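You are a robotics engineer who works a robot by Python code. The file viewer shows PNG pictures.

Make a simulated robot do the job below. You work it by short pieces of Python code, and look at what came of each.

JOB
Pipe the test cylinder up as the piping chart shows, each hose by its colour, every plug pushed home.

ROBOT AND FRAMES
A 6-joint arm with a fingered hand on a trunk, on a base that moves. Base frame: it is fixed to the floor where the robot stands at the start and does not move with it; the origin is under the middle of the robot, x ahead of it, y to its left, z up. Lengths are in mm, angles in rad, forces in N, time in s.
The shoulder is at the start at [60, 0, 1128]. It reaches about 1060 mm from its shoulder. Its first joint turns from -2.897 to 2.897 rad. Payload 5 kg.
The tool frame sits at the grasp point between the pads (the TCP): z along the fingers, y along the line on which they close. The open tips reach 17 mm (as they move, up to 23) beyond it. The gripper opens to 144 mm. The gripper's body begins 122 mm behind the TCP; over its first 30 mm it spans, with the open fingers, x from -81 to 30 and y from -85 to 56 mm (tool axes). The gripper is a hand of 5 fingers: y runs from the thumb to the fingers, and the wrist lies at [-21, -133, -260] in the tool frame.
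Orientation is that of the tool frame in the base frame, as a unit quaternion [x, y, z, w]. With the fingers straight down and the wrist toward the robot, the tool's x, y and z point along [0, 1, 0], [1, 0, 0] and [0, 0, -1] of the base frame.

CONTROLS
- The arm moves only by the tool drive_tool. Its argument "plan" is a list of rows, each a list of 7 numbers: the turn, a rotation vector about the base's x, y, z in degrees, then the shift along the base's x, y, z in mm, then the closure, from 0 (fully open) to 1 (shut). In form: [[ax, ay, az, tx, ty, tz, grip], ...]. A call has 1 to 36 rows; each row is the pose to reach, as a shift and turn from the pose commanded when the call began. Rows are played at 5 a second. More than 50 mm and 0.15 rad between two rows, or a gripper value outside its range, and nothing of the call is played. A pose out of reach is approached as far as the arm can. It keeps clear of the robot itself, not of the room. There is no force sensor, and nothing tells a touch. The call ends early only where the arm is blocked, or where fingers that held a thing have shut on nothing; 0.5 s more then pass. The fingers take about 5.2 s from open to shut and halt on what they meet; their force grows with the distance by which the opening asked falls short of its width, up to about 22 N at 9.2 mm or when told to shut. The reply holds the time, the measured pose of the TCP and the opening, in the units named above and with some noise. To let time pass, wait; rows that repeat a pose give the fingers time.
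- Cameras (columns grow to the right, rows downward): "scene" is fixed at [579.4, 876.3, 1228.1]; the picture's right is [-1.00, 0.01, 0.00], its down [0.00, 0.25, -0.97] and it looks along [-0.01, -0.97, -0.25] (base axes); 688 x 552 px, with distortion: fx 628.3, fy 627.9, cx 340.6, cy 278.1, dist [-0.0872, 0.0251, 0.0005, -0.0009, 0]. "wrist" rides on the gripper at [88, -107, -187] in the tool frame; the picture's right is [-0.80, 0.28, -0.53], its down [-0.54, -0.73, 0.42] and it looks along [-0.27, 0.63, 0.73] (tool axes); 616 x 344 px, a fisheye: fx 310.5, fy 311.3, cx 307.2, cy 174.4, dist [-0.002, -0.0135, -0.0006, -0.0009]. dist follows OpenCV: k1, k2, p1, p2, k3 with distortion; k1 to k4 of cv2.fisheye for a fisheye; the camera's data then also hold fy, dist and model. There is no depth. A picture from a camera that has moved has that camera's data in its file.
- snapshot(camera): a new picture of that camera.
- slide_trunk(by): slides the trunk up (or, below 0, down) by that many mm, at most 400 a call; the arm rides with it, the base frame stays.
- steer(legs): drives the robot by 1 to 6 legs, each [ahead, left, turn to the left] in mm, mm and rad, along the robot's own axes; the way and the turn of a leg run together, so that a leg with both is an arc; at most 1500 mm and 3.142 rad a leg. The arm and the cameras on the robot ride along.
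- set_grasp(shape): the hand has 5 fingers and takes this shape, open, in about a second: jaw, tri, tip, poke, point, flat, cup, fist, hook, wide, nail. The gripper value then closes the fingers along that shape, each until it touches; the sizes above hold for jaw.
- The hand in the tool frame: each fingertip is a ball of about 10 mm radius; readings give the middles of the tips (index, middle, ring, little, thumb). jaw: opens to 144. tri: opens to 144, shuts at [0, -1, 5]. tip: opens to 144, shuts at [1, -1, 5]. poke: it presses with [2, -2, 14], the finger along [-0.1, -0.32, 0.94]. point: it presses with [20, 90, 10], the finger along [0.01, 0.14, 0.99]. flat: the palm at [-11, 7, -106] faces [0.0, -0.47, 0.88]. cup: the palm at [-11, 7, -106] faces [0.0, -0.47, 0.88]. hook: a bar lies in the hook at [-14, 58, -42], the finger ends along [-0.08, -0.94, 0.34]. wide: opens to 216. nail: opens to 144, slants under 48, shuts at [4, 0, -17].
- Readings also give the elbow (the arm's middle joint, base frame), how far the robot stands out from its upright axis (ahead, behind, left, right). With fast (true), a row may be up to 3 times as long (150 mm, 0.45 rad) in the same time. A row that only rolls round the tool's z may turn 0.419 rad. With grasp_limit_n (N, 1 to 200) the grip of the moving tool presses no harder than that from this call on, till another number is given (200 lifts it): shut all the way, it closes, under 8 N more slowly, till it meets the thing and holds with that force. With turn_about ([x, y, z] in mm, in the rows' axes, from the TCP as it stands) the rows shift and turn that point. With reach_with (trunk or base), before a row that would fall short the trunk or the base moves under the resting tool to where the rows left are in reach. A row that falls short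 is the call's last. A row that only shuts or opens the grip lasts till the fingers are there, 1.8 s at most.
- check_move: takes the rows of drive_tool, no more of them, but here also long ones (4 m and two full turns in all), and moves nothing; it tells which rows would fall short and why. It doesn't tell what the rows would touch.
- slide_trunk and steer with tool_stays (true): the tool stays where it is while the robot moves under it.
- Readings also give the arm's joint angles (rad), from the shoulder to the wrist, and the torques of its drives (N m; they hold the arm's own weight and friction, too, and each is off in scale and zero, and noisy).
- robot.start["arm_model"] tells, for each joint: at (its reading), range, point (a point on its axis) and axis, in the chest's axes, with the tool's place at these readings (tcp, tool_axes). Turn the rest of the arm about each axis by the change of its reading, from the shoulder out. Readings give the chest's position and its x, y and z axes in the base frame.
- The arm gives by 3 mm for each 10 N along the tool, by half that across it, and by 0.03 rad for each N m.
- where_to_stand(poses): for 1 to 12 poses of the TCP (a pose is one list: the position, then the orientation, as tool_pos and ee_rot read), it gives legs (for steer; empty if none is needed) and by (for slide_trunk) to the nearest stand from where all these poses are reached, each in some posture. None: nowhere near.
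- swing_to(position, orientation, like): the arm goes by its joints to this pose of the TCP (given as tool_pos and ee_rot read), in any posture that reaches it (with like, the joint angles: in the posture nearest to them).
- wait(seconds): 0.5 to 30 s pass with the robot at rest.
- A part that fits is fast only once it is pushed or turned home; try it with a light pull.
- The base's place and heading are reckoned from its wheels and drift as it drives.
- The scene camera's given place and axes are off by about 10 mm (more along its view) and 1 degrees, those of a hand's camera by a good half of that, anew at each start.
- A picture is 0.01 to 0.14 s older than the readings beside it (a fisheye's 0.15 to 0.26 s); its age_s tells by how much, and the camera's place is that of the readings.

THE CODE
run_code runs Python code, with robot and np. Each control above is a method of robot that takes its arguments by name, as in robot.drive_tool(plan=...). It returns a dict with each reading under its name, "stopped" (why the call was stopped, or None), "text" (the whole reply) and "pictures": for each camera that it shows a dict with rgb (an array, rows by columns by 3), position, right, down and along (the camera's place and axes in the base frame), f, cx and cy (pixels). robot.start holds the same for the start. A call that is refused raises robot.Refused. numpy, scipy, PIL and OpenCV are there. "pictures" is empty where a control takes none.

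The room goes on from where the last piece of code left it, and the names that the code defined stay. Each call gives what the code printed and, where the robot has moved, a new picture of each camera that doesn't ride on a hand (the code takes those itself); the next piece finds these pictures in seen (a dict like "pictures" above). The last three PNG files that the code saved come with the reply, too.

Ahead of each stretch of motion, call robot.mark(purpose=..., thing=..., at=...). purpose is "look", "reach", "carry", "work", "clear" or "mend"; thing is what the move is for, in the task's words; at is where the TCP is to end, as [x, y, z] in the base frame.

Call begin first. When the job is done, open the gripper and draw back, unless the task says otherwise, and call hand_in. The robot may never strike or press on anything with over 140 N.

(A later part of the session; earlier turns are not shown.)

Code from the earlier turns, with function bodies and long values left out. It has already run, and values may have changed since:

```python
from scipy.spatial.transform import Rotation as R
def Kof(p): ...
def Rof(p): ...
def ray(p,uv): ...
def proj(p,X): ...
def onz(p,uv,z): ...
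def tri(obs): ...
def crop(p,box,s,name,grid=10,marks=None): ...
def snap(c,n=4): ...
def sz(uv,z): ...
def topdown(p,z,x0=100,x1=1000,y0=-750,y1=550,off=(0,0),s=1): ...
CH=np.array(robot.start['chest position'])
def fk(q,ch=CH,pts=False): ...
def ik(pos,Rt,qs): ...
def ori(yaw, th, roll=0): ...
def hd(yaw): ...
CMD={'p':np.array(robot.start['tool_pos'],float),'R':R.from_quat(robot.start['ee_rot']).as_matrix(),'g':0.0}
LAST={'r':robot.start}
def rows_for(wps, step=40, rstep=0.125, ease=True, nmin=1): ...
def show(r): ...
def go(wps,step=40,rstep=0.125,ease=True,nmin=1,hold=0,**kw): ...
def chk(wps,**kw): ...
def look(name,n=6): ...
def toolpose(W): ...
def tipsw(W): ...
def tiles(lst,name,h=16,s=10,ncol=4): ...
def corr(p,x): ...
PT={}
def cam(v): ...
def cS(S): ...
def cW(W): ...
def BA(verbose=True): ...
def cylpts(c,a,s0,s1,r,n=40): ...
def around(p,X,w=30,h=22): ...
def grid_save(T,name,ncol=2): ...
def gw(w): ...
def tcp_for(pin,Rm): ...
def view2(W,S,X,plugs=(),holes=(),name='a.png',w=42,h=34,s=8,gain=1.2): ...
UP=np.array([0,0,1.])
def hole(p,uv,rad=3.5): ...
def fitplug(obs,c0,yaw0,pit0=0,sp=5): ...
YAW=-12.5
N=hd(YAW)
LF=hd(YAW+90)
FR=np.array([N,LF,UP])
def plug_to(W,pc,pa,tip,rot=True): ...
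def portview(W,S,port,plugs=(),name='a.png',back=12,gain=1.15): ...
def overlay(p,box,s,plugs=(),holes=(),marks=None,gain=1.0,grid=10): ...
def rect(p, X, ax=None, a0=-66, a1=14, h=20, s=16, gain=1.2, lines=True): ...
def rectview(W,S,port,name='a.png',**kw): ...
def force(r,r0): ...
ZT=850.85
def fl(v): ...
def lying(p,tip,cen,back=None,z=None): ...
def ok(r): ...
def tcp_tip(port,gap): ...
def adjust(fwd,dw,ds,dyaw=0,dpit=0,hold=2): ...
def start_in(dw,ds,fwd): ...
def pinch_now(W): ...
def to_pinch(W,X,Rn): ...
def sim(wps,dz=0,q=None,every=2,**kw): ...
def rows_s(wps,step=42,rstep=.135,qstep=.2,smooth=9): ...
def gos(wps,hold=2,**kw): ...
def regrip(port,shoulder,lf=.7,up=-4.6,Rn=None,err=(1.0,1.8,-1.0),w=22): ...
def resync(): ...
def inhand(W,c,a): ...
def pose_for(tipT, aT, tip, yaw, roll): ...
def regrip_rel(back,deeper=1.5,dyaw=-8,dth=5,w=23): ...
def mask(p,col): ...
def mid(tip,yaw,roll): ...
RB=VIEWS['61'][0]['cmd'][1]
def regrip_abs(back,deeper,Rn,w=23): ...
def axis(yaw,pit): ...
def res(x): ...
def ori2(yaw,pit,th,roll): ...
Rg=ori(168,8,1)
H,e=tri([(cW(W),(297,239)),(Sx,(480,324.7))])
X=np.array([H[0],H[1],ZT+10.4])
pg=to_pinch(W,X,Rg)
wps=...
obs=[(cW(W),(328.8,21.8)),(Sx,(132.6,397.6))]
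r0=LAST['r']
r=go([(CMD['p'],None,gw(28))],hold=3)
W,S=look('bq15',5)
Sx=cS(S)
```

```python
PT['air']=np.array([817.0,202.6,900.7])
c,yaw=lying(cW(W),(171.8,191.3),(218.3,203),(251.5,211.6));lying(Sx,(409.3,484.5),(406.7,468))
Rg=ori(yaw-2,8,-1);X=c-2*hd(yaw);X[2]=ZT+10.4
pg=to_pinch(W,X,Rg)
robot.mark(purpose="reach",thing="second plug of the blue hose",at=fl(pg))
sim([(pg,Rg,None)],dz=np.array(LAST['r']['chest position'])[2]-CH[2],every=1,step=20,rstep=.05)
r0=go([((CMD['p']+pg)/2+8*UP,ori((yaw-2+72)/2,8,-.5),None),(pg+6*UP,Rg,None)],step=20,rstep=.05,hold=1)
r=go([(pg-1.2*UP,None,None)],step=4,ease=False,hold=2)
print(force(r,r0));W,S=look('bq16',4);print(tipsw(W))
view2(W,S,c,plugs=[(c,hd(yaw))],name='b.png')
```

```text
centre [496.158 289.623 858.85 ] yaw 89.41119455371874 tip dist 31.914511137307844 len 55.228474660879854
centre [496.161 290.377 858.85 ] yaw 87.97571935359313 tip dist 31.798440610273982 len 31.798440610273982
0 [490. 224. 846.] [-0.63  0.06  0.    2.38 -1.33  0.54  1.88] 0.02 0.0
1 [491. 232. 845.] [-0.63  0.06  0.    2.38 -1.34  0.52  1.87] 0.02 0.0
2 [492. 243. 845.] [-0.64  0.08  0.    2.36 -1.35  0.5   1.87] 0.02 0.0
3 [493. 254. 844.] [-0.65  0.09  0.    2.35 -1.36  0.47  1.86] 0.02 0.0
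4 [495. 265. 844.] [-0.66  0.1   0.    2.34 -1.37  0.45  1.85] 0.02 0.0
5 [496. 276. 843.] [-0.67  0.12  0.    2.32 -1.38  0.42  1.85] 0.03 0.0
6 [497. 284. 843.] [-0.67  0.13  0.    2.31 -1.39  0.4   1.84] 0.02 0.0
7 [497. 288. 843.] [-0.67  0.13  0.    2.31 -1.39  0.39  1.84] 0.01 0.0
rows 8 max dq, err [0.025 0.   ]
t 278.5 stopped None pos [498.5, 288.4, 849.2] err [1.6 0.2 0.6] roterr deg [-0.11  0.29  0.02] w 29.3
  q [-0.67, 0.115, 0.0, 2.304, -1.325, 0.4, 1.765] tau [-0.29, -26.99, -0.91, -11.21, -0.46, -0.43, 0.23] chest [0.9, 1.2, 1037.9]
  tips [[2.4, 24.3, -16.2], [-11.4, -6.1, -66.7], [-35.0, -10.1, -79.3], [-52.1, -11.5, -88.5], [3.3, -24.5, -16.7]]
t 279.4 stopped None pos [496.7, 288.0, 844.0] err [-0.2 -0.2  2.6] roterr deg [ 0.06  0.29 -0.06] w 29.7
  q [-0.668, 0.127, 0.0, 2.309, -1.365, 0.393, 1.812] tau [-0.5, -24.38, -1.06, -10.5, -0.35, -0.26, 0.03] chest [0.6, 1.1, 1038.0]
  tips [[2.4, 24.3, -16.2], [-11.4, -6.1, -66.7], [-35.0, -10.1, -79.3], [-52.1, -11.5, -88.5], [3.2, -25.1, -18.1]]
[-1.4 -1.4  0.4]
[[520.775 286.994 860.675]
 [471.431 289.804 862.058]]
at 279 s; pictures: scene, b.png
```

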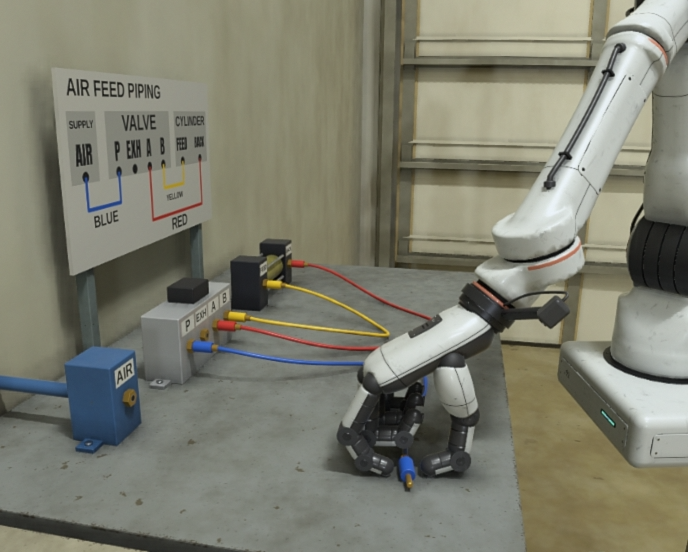

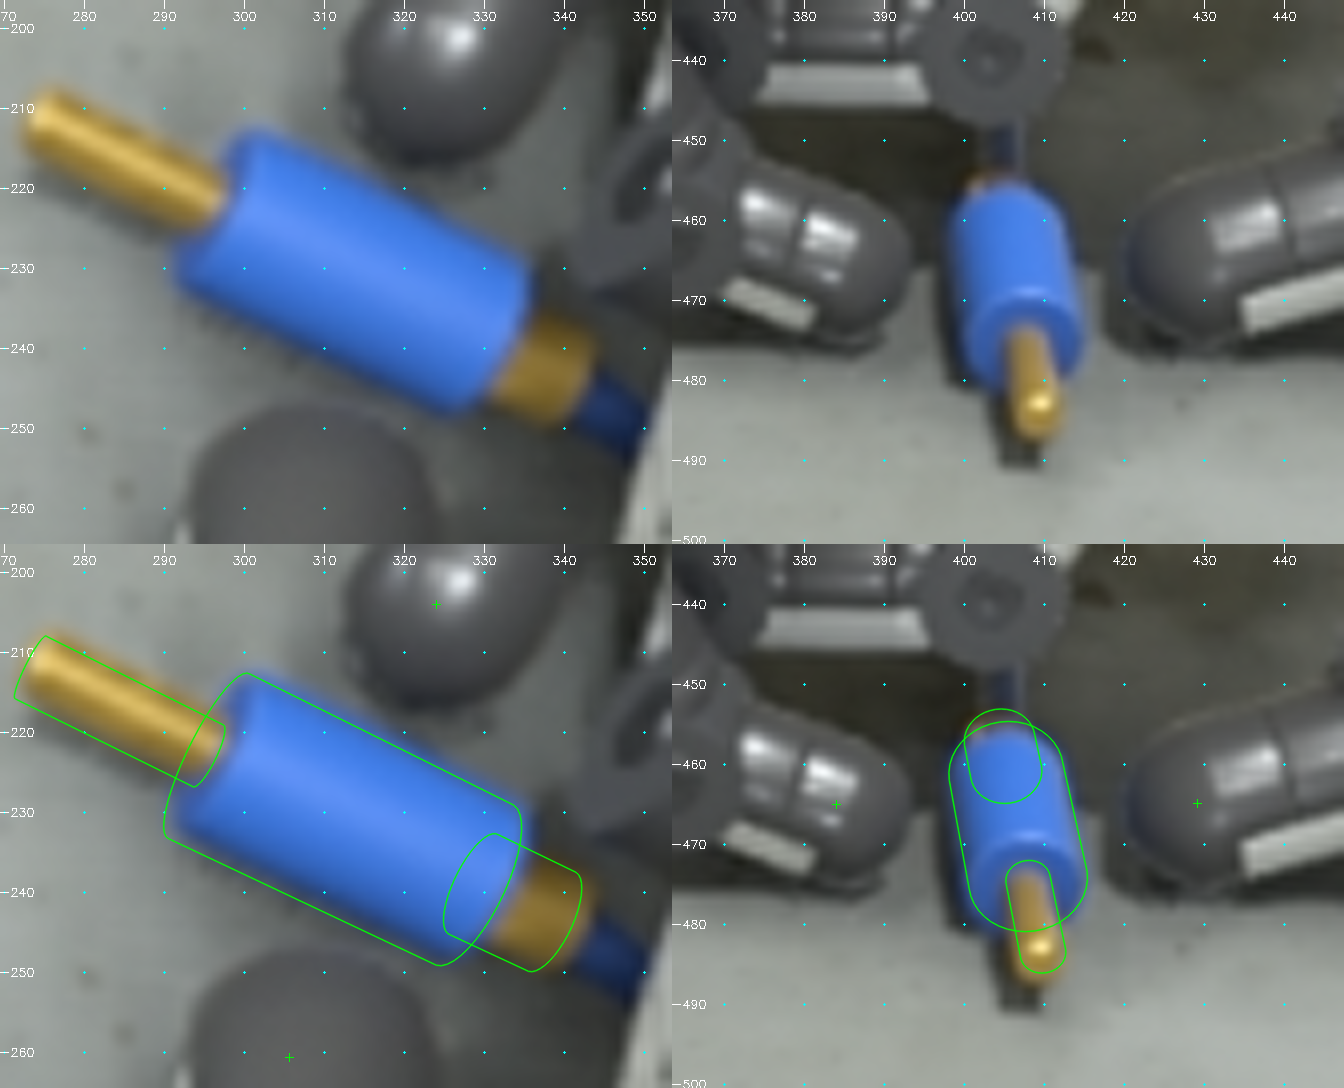

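```python
r=go([(CMD['p']+[1,0,-.8],None,1.0)],hold=4)
print(force(r,r0));W,S=look('bq17',5);print(tipsw(W))
view2(W,S,c,plugs=[(c,hd(yaw))],name='b.png')
```

```text
t 280.9 stopped None pos [499.1, 286.7, 842.5] err [ 1.2 -1.5  1.9] roterr deg [-0.02  0.21 -0.07] w 10.6
  q [-0.667, 0.131, 0.0, 2.307, -1.377, 0.391, 1.826] tau [-0.34, -25.23, -0.79, -10.1, -0.36, -0.3, 0.08] chest [0.7, 1.1, 1037.9]
  tips [[6.7, 11.5, -16.1], [-12.4, -5.5, -71.9], [-35.3, -10.3, -83.0], [-50.5, -10.5, -91.9], [3.5, -18.3, -18.7]]
[-1.  -1.1 -0.9]
[[510.558 290.576 859.53 ]
 [480.6   288.432 861.25 ]]
at 281 s; pictures: scene, b.png
```

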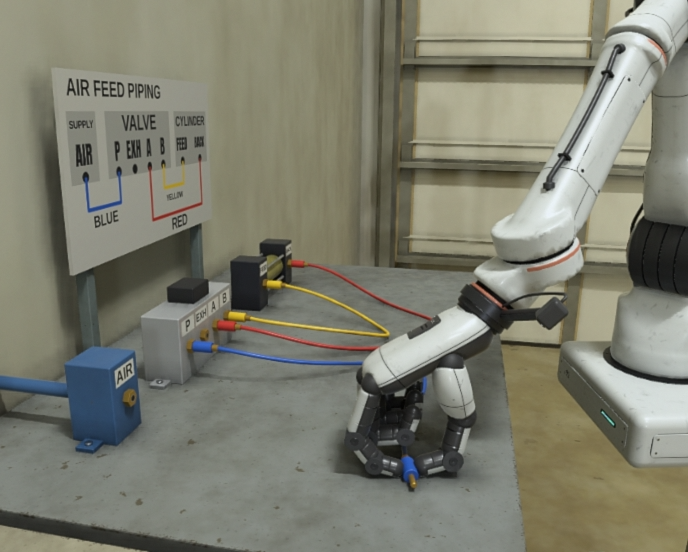

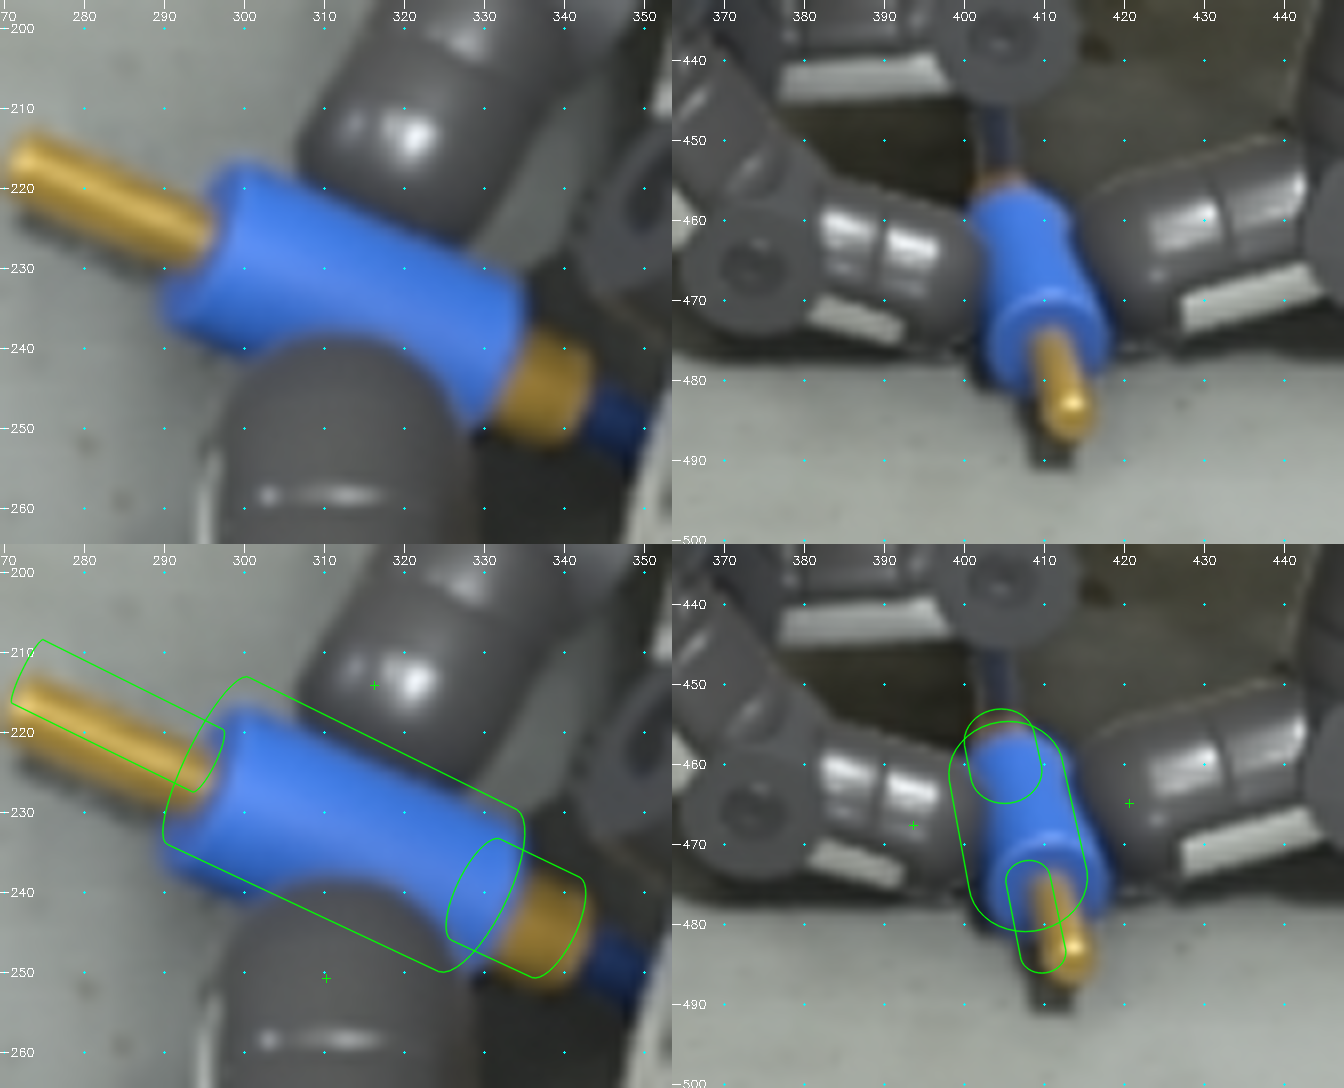

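```python
c,yaw=lying(cW(W),(271.8,216.5),(312,233.8),(340.5,246));lying(Sx,(413.5,484.7),(408.5,468))
tipT,aT=inhand(W,c,hd(yaw-1.5));print(tipT,aT)
pA,RA=pose_for(tipT,aT,PT['air']-17*N,YAW,24)
wps=[(CMD['p']+24*UP,None,None),mid([560,325,915],62,8),mid([670,280,918],20,18),mid(PT['air']-55*N+5*UP+4*LF,YAW+5,24),(pA,RA,None)]
rows,end,e=rows_s(wps,step=32,rstep=.12);t=robot.check_move(plan=rows)['text'];print(t)
assert 'fall short:' not in t
robot.mark(purpose="carry",thing="second plug of the blue hose to port AIR",at=fl(pA))
r=gos(wps,hold=2,step=32,rstep=.12)
W,S=look('bq18',5)
M=rectview(W,S,'air')
crop(255*(W['rgb']/255)**.85,(0,0,616,344),2,'b.png',grid=50)
```

```text
centre [494.546 289.589 858.85 ] yaw 92.147122160082 tip dist 30.84624155175479 len 54.38753738356492
centre [494.186 290.408 858.85 ] yaw 92.24152113401247 tip dist 32.21774988862775 len 32.21774988862775
[ 36.072  -6.271 -11.548] [ 0.989 -0.058  0.138]
rows 19 ik err 0.0 qmin [-0.69  0.08  0.    0.91 -1.4   0.39  1.46] qmax [-0.36  0.89  0.    2.31 -0.71  1.69  1.85] end [-0.36  0.89  0.    0.91 -0.75  1.69  1.8 ]
every row is in reach
fingertips at the last pose, as now bent (base frame): [[766.0, 198.0, 895.0], [741.0, 199.0, 952.0], [718.0, 206.0, 961.0], [701.0, 208.0, 968.0], [771.0, 224.0, 909.0]]
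rows 19 ik err 0.0 qmin [-0.69  0.08  0.    0.91 -1.4   0.39  1.46] qmax [-0.36  0.89  0.    2.31 -0.71  1.69  1.85] end [-0.36  0.89  0.    0.91 -0.75  1.69  1.8 ]
t 286.0 stopped None pos [767.9, 215.7, 883.2] err [ 1.  -1.9 -0.2] roterr deg [-0.2  -0.14  0.01] w 8.4
  q [-0.356, 0.88, 0.0, 0.932, -0.75, 1.672, 1.812] tau [-0.54, -51.17, -0.89, -12.99, -0.64, -0.41, 0.09] chest [2.1, 1.3, 1038.5]
  tips [[4.8, 12.0, -16.6], [-11.5, -4.1, -84.6], [-34.7, -6.6, -92.0], [-52.6, -7.9, -99.8], [3.0, -17.2, -17.8]]
up dirs (N,LF,UP): [array([-0.  , -1.  ,  0.09]), array([ 0.  , -0.47,  0.88])]
at 286 s; pictures: scene, a.png, b.png
```

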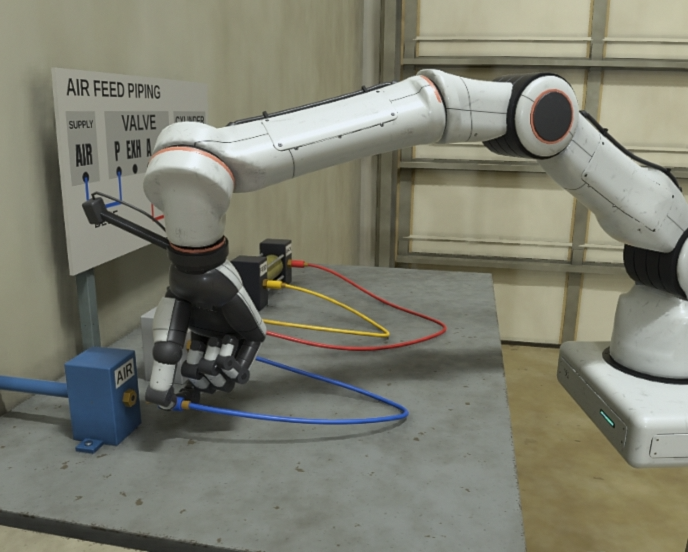

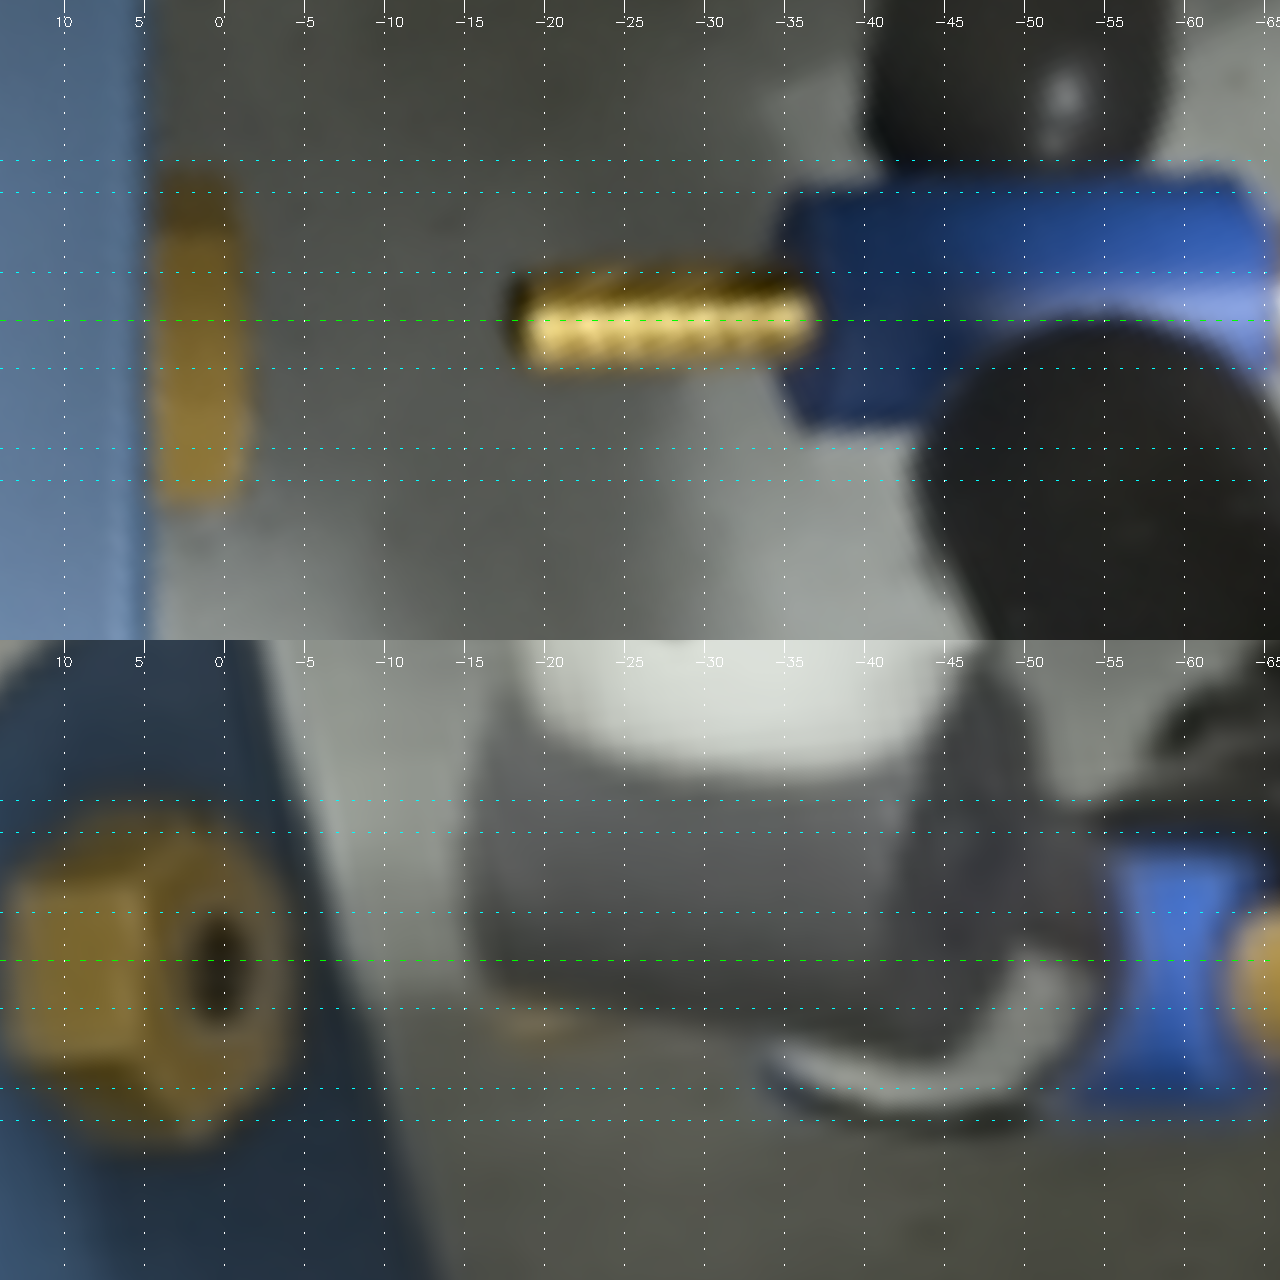

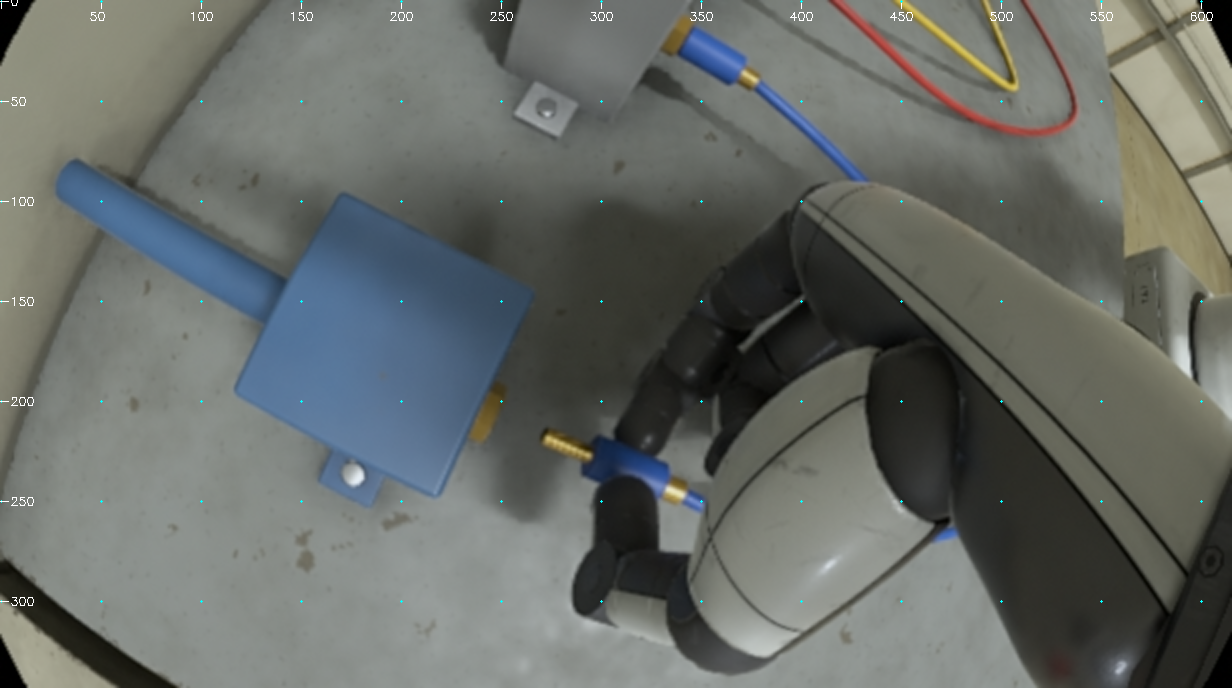

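```python
p,Rm=toolpose(W)
tipw=PT['air']-18*N+np.array([LF,UP]).T@np.linalg.solve(M,[0,-2.0])
o=p-tipw;d=np.linalg.solve(M,[-1.2,1.6]);print(FR@o,d)
dR=(R.from_rotvec(N*np.radians(8))*R.from_rotvec(UP*np.radians(-1.6))).as_matrix()
r=go([(CMD['p']+10*N+d[0]*LF+d[1]*UP+dR@o-o,dR@CMD['R'],None)],step=4,rstep=.05,ease=False,hold=2)
W,S=look('bq19',5)
M=rectview(W,S,'air')
```

```text
[-32.771   2.384 -15.114] [1.446 2.586]
t 287.5 stopped None pos [777.6, 218.0, 888.0] err [-0.1 -1.8  1.4] roterr deg [-0.07  0.1  -0.05] w 8.4
  q [-0.307, 0.843, 0.0, 0.983, -0.583, 1.555, 1.826] tau [-0.61, -50.83, -0.69, -13.25, -0.35, -0.41, 0.12] chest [2.1, 1.3, 1038.5]
  tips [[4.8, 12.0, -16.6], [-11.5, -4.1, -84.6], [-34.7, -6.6, -92.0], [-52.6, -7.9, -99.8], [2.9, -18.3, -17.7]]
up dirs (N,LF,UP): [array([-0.  , -1.  , -0.04]), array([ 0.  , -0.47,  0.88])]
at 288 s; pictures: scene, a.png
```

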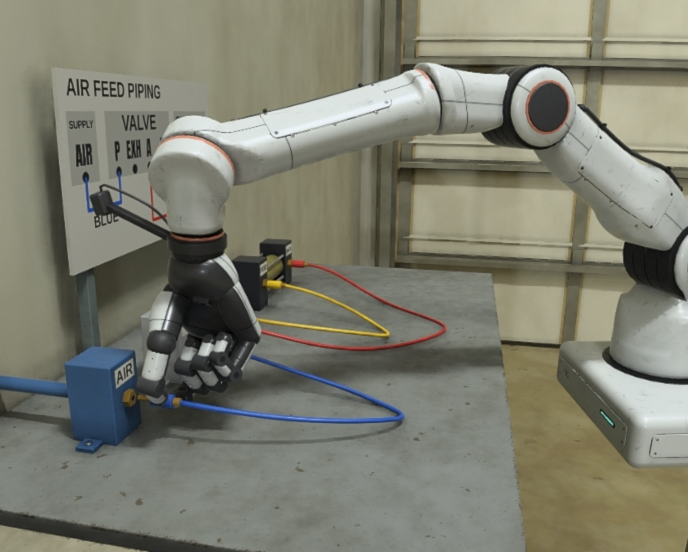

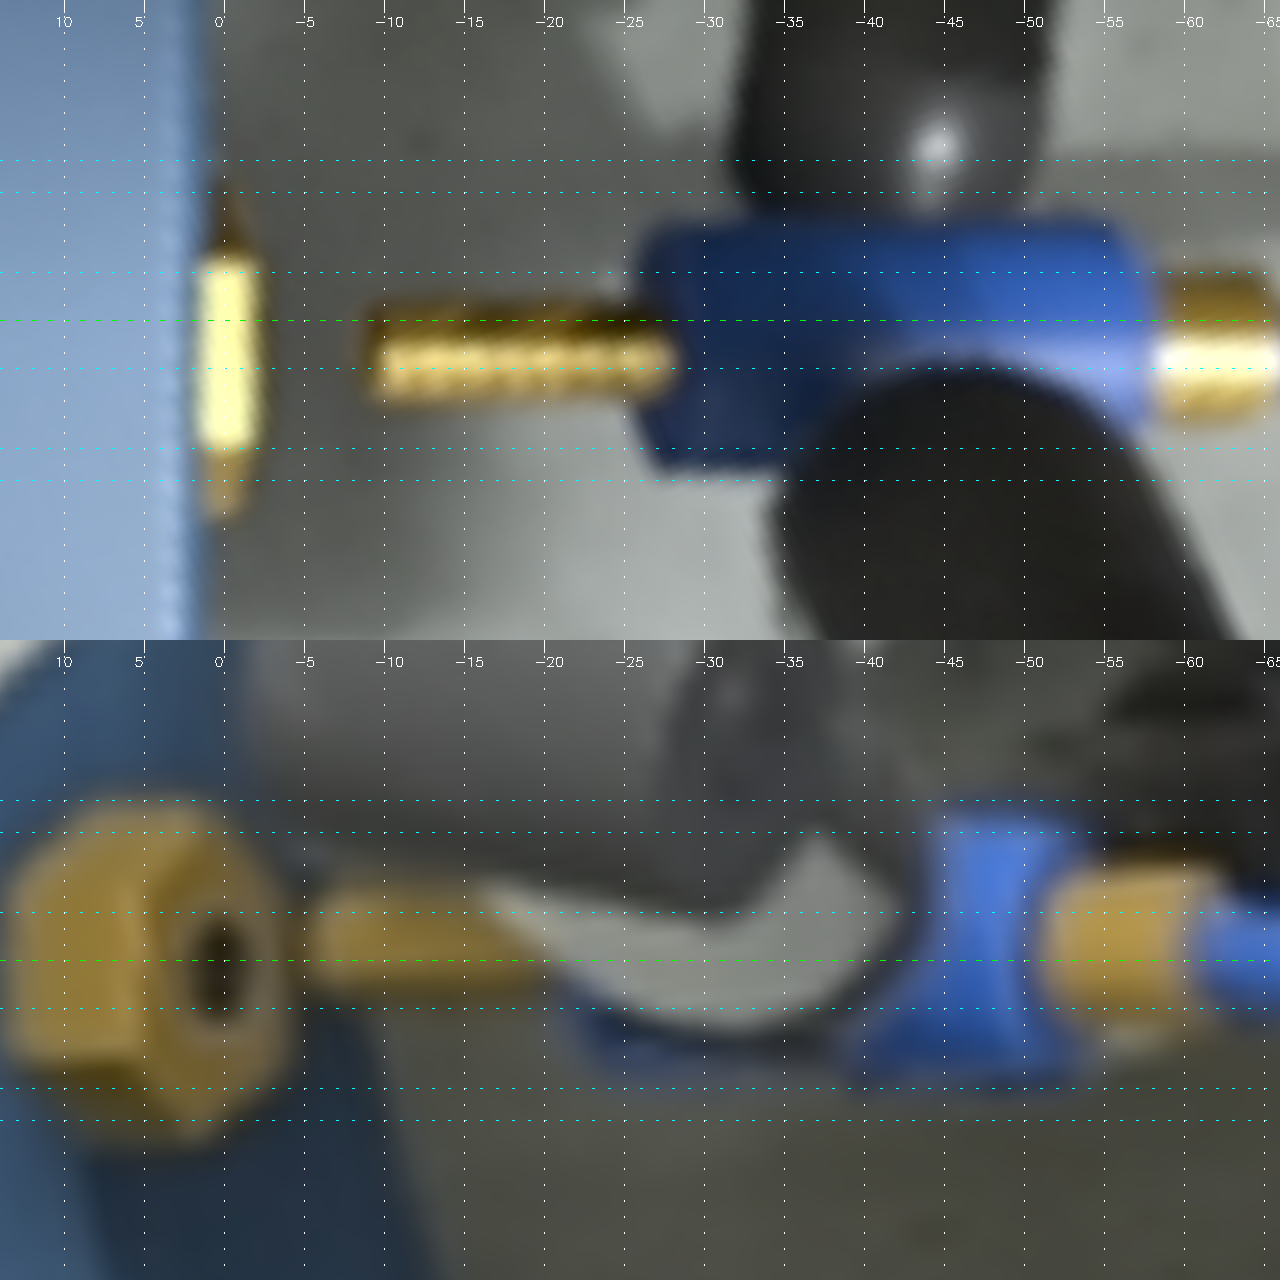

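```python
r0=LAST['r']
robot.mark(purpose="work",thing="push the blue plug home in port AIR",at=fl(CMD['p']+25*N))
r=start_in(0,-1.6,19)
print(force(r,r0))
W,S=look('bq20',5);print(np.round((tipsw(W)-PT['air'])@FR.T,1).tolist(),np.round(FR@(CMD['p']-PT['air']),1))
M=rectview(W,S,'air')
```

```text
LF,UP [ 0.075 -1.774]
t 289.6 stopped None pos [794.9, 215.2, 886.6] err [-1.3 -0.5  1.8] roterr deg [-0.06  0.05 -0.3 ] w 8.2
  q [-0.295, 0.915, 0.0, 0.866, -0.606, 1.618, 1.784] tau [0.07, -53.69, -0.62, -14.31, -0.4, -1.39, 0.19] chest [1.9, 1.2, 1038.5]
  tips [[5.3, 12.9, -16.4], [-11.5, -4.1, -84.6], [-34.7, -6.6, -92.0], [-52.6, -7.9, -99.8], [3.2, -17.2, -17.5]]
[ 4.1  1.7 -0.5]
[[-22.7, -12.6, -6.6], [-22.3, 12.6, 10.0]] [-23.1   8.3 -15.9]
up dirs (N,LF,UP): [array([-0.  , -1.  , -0.04]), array([ 0.  , -0.47,  0.88])]
at 290 s; pictures: scene, a.png
```

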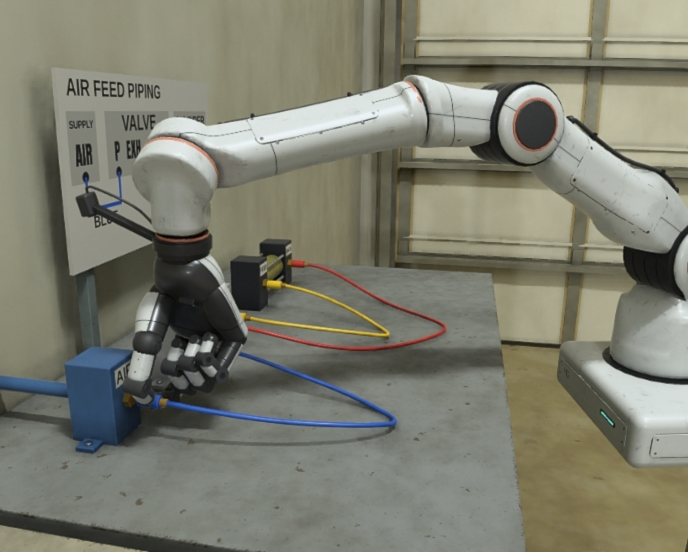

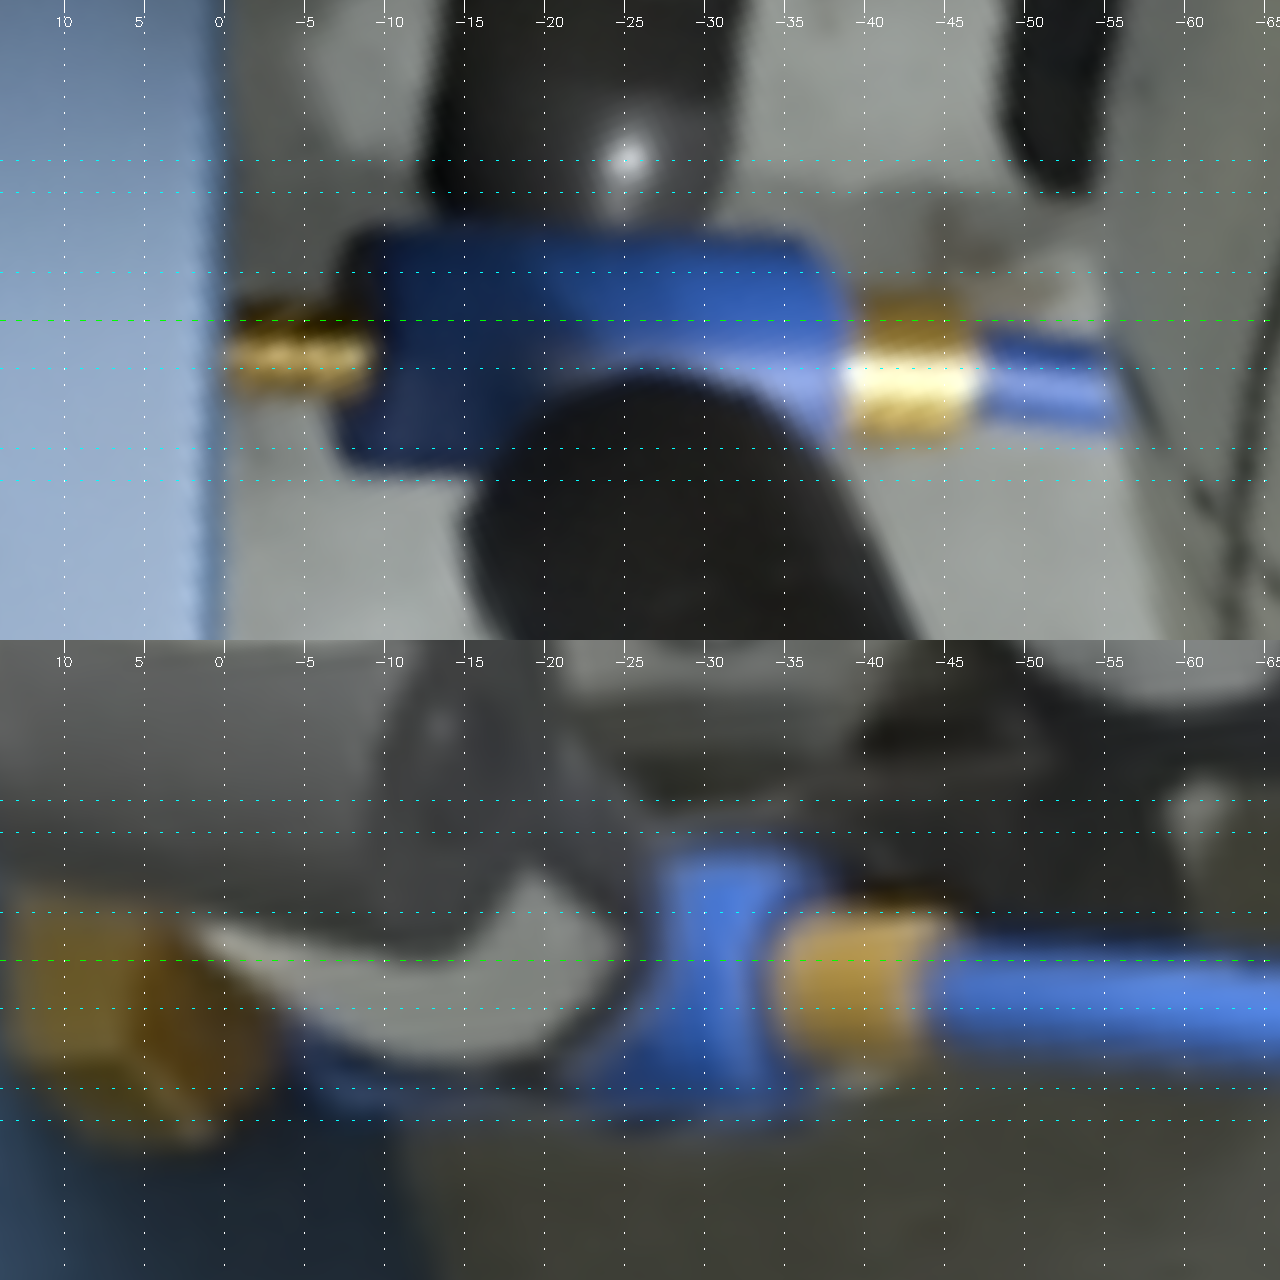

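```python
PORT='air'
r1=regrip_abs(23.3,2.6,R.from_rotvec(N*np.radians(8)).as_matrix()@RB)
r=go([(CMD['p']+.5*LF,None,1.0)],hold=4)
W,S=look('bq21',5);print(np.round((tipsw(W)-PT[PORT])@FR.T,1).tolist(),np.round(FR@(CMD['p']-PT[PORT]),1),force(r,r1))
M=rectview(W,S,PORT)
```

```text
t 290.7 stopped None pos [795.1, 215.1, 886.9] err [-0.2 -0.8  2.1] roterr deg [-0.09 -0.01 -0.08] w 21.6
  q [-0.295, 0.911, 0.0, 0.869, -0.604, 1.613, 1.785] tau [-0.66, -52.14, -1.03, -12.89, -0.36, -0.53, 0.13] chest [2.3, 1.3, 1038.5]
  tips [[2.5, 22.2, -15.1], [-12.1, -5.0, -77.5], [-35.1, -10.0, -85.5], [-51.7, -10.2, -96.2], [3.4, -23.4, -18.0]]
t 291.8 stopped None pos [775.7, 220.3, 883.9] err [ 0.7 -1.5  1.5] roterr deg [-0.1  -0.09  0.25] w 23.9
  q [-0.33, 0.803, 0.0, 1.07, -0.586, 1.463, 1.962] tau [-0.21, -49.18, -1.11, -13.3, -0.43, -0.52, 0.05] chest [2.1, 1.3, 1038.5]
  tips [[3.2, 22.1, -15.8], [-11.7, -4.9, -67.5], [-35.4, -9.5, -77.8], [-51.6, -10.6, -87.8], [2.6, -23.4, -17.9]]
[[-46.883 -18.795 -14.695]
 [-43.086  18.71   10.878]]
t 294.1 stopped None pos [774.1, 221.9, 882.4] err [-1.  -0.3 -0. ] roterr deg [-0.1  -0.09  0.25] w 3.3
  q [-0.332, 0.803, 0.0, 1.072, -0.585, 1.463, 1.965] tau [0.26, -51.14, -0.96, -14.0, -0.61, -1.3, 0.22] chest [1.9, 1.3, 1038.5]
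  tips [[5.5, 10.0, -15.9], [-11.9, -3.9, -83.0], [-35.5, -8.0, -92.0], [-51.8, -8.3, -100.0], [3.3, -13.4, -17.9]]
[[-45.3, -7.9, -9.5], [-45.4, 11.3, 4.2]] [-45.1  10.1 -18.3] [ 3.4  1.2 -0.9]
up dirs (N,LF,UP): [array([-0.  , -1.  , -0.04]), array([ 0.  , -0.47,  0.88])]
at 294 s; pictures: scene, a.png
```

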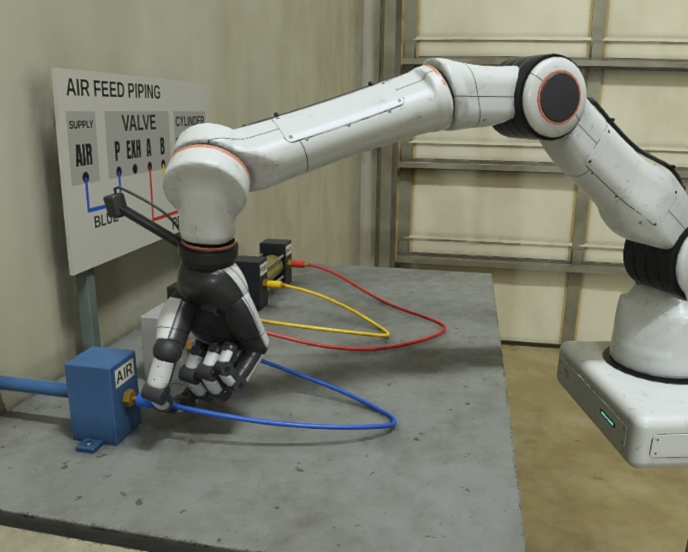

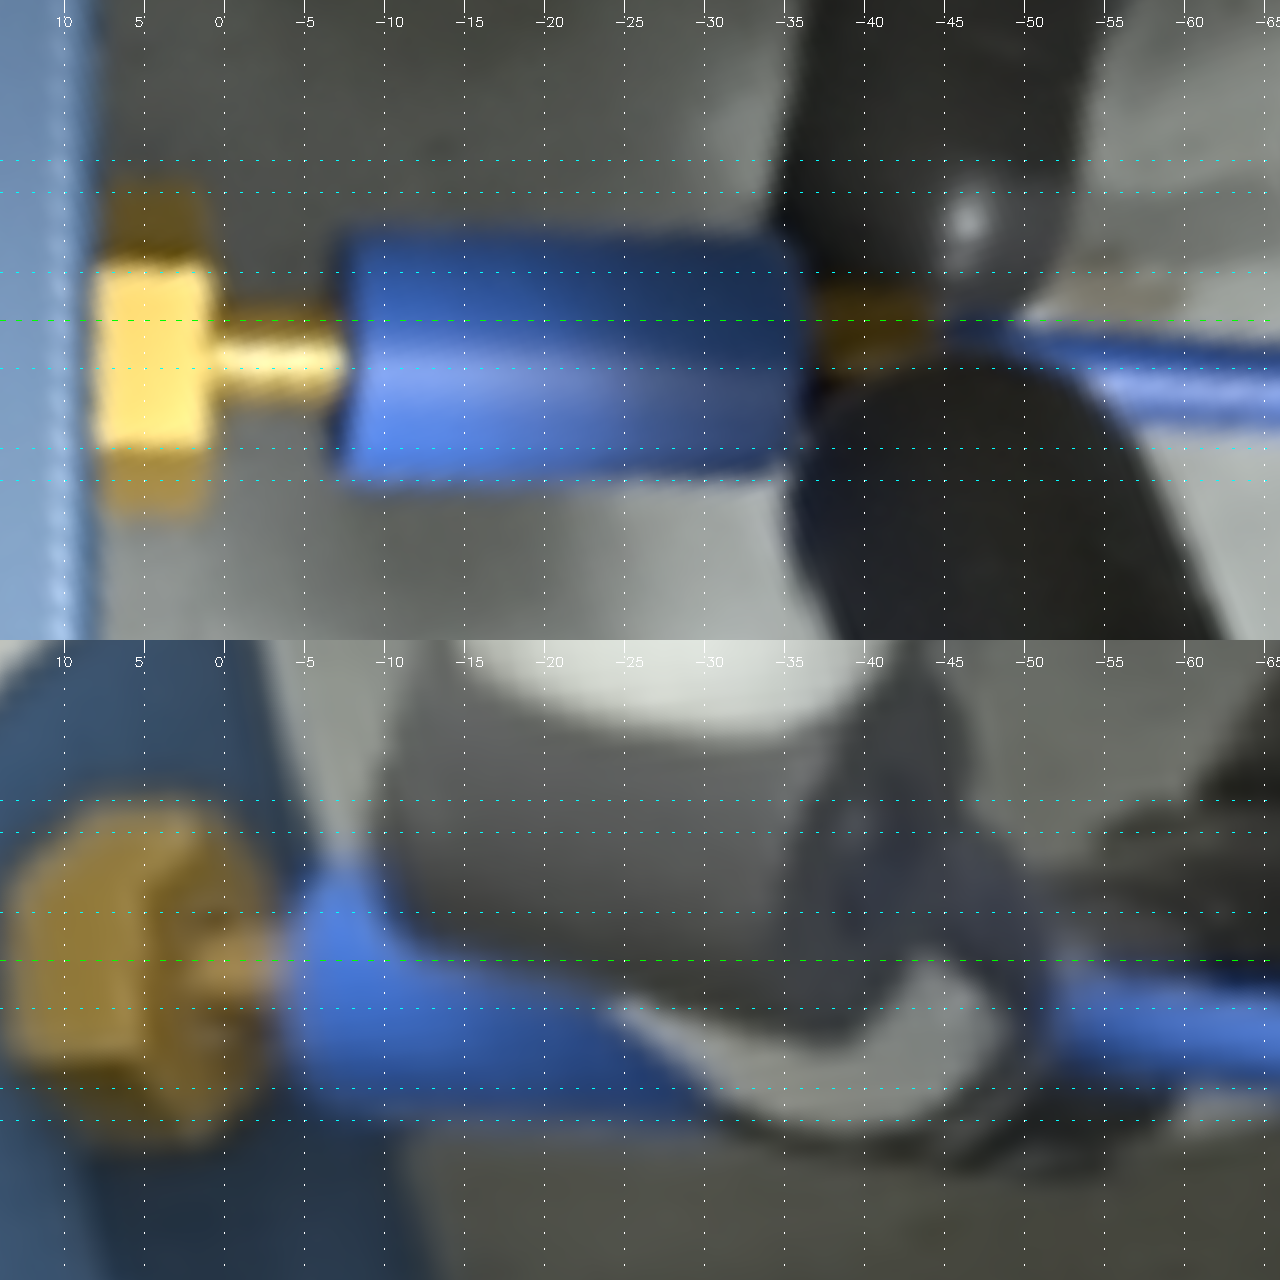

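```python
o=-.4*LF+1.5*UP
r=go([(CMD['p']+3*N+o,None,None),(CMD['p']+19*N+o,None,None)],step=3,ease=False,hold=3)
W,S=look('bq22',5);print(np.round((tipsw(W)-PT[PORT])@FR.T,1).tolist(),np.round(FR@(CMD['p']-PT[PORT]),1),force(r,r1))
M=rectview(W,S,PORT)
```

```text
t 296.2 stopped None pos [786.6, 218.5, 883.7] err [-7.   0.8 -0.2] roterr deg [-0.21  0.04 -0.59] w 3.2
  q [-0.319, 0.855, 0.0, 0.981, -0.602, 1.517, 1.936] tau [3.12, -54.58, -1.01, -18.12, -1.95, -4.73, 0.71] chest [0.3, 0.4, 1038.6]
  tips [[5.0, 10.8, -15.9], [-12.5, -2.7, -83.0], [-34.9, -6.4, -93.2], [-51.8, -8.3, -100.0], [-1.3, -13.0, -18.3]]
[[-33.2, -9.1, -8.6], [-37.0, 11.2, 5.0]] [-26.1   9.7 -16.8] [18.3  4.7 -2.7]
up dirs (N,LF,UP): [array([ 0.  , -1.  , -0.04]), array([ 0.  , -0.47,  0.88])]
at 296 s; pictures: scene, a.png
```

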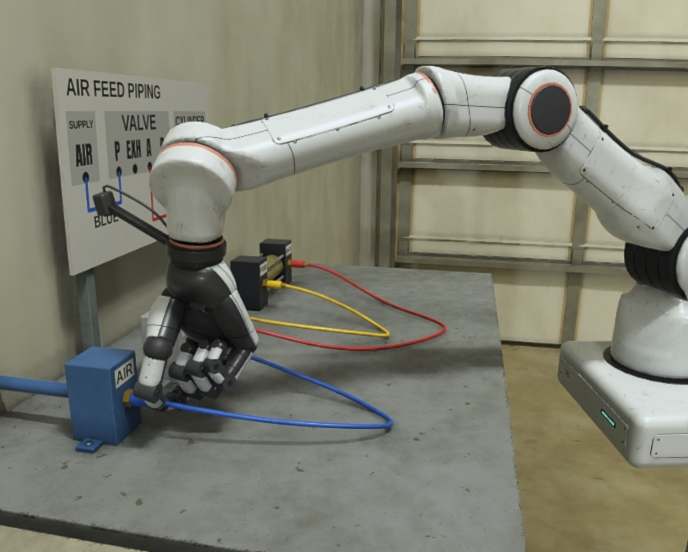

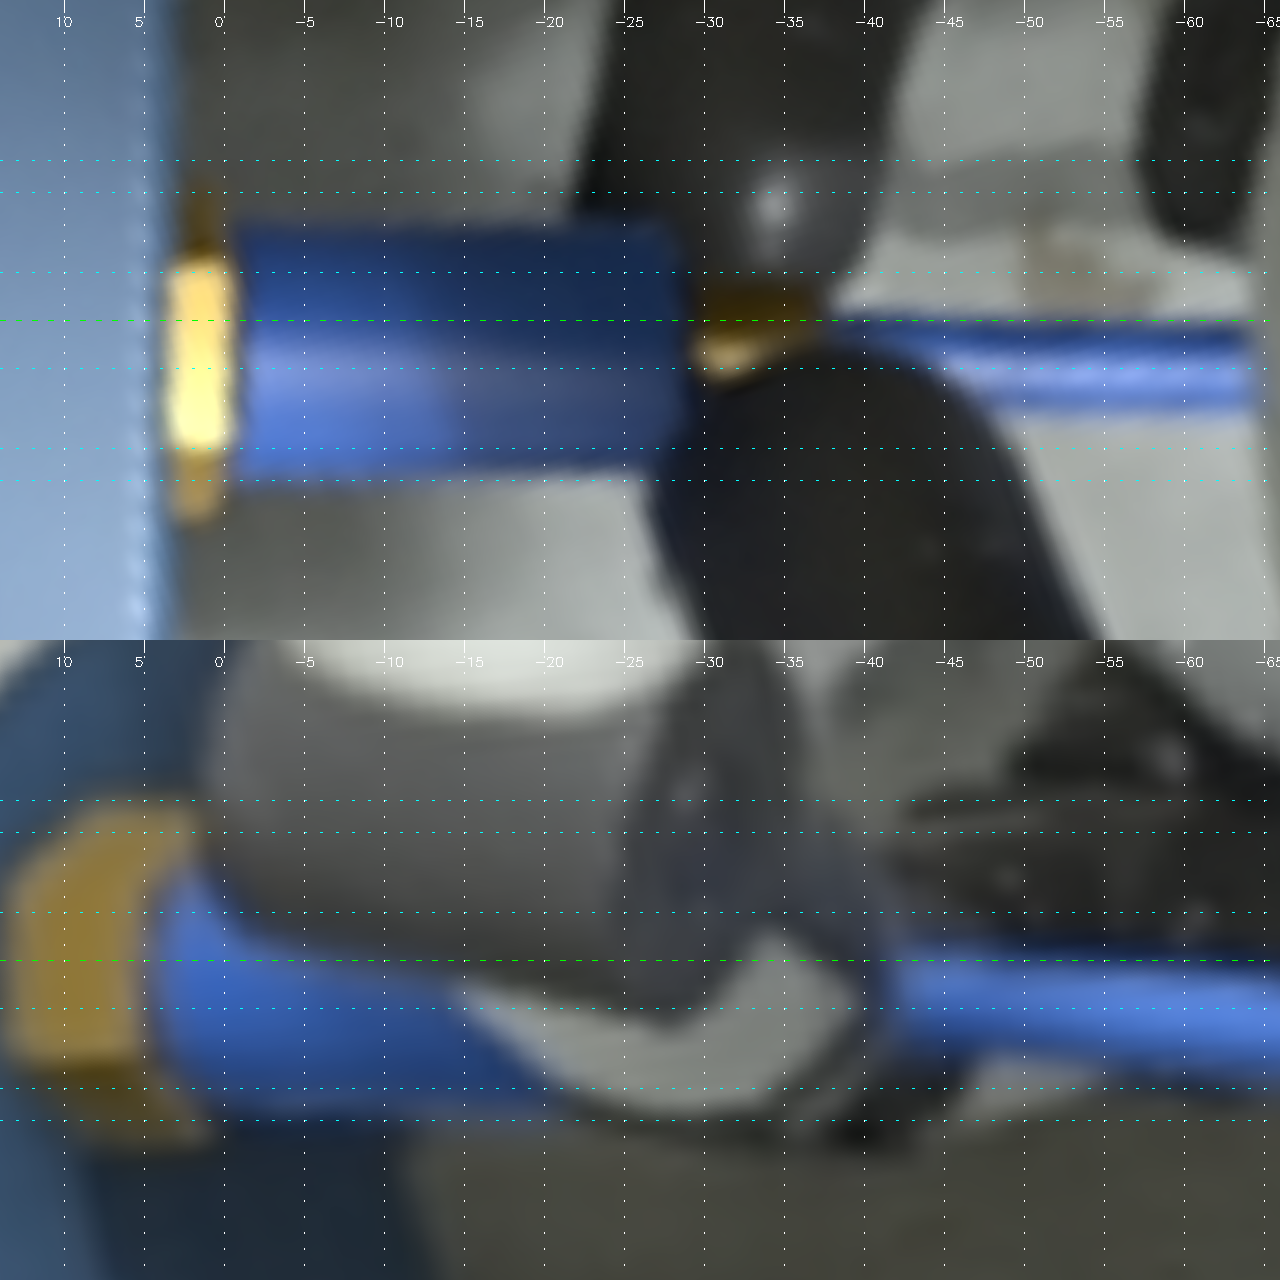

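```python
r=go([(CMD['p']+3*N+.5*UP,None,None)],step=3.5,ease=False,hold=1);print(force(r,r1))
robot.mark(purpose="work",thing="light pull on the blue plug in port AIR",at=fl(CMD['p']-20*N))
r=go([(CMD['p']-20*N,None,None)],step=4,ease=False,hold=2)
W,S=look('bq23',6);print(np.round((tipsw(W)-PT[PORT])@FR.T,1).tolist(),np.round(FR@(CMD['p']-PT[PORT]),1),force(r,r1))
M=rectview(W,S,PORT)
```

```text
t 296.8 stopped None pos [787.9, 218.5, 884.5] err [-8.6  1.4  0.1] roterr deg [ 0.03  0.1  -0.53] w 3.2
  q [-0.319, 0.86, 0.0, 0.97, -0.604, 1.524, 1.934] tau [4.33, -54.79, -0.94, -20.69, -2.53, -6.11, 0.96] chest [-0.1, 0.5, 1038.6]
  tips [[5.0, 10.8, -15.9], [-12.5, -2.7, -83.0], [-34.9, -6.4, -93.2], [-51.8, -8.3, -100.0], [-1.3, -13.0, -18.3]]
[24.1  5.9 -1.5]
t 298.6 stopped None pos [778.3, 219.0, 886.9] err [ 1.3 -2.4  2.5] roterr deg [-0.15  0.1   0.05] w 0.9
  q [-0.326, 0.815, 0.0, 1.042, -0.593, 1.487, 1.95] tau [-1.74, -50.21, -0.91, -12.09, 0.01, -0.2, -0.02] chest [1.0, 0.7, 1037.5]
  tips [[5.5, 9.2, -16.5], [-12.5, -2.7, -83.0], [-34.9, -6.4, -93.2], [-51.8, -8.3, -100.0], [3.9, -13.0, -18.3]]
[[-40.6, -9.4, -4.0], [-40.1, 8.8, 8.9]] [-43.1   9.7 -16.3] [-1.5  1.2 -1.6]
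up dirs (N,LF,UP): [array([-0.  , -1.  , -0.04]), array([-0.  , -0.47,  0.88])]
at 299 s; pictures: scene, a.png
```

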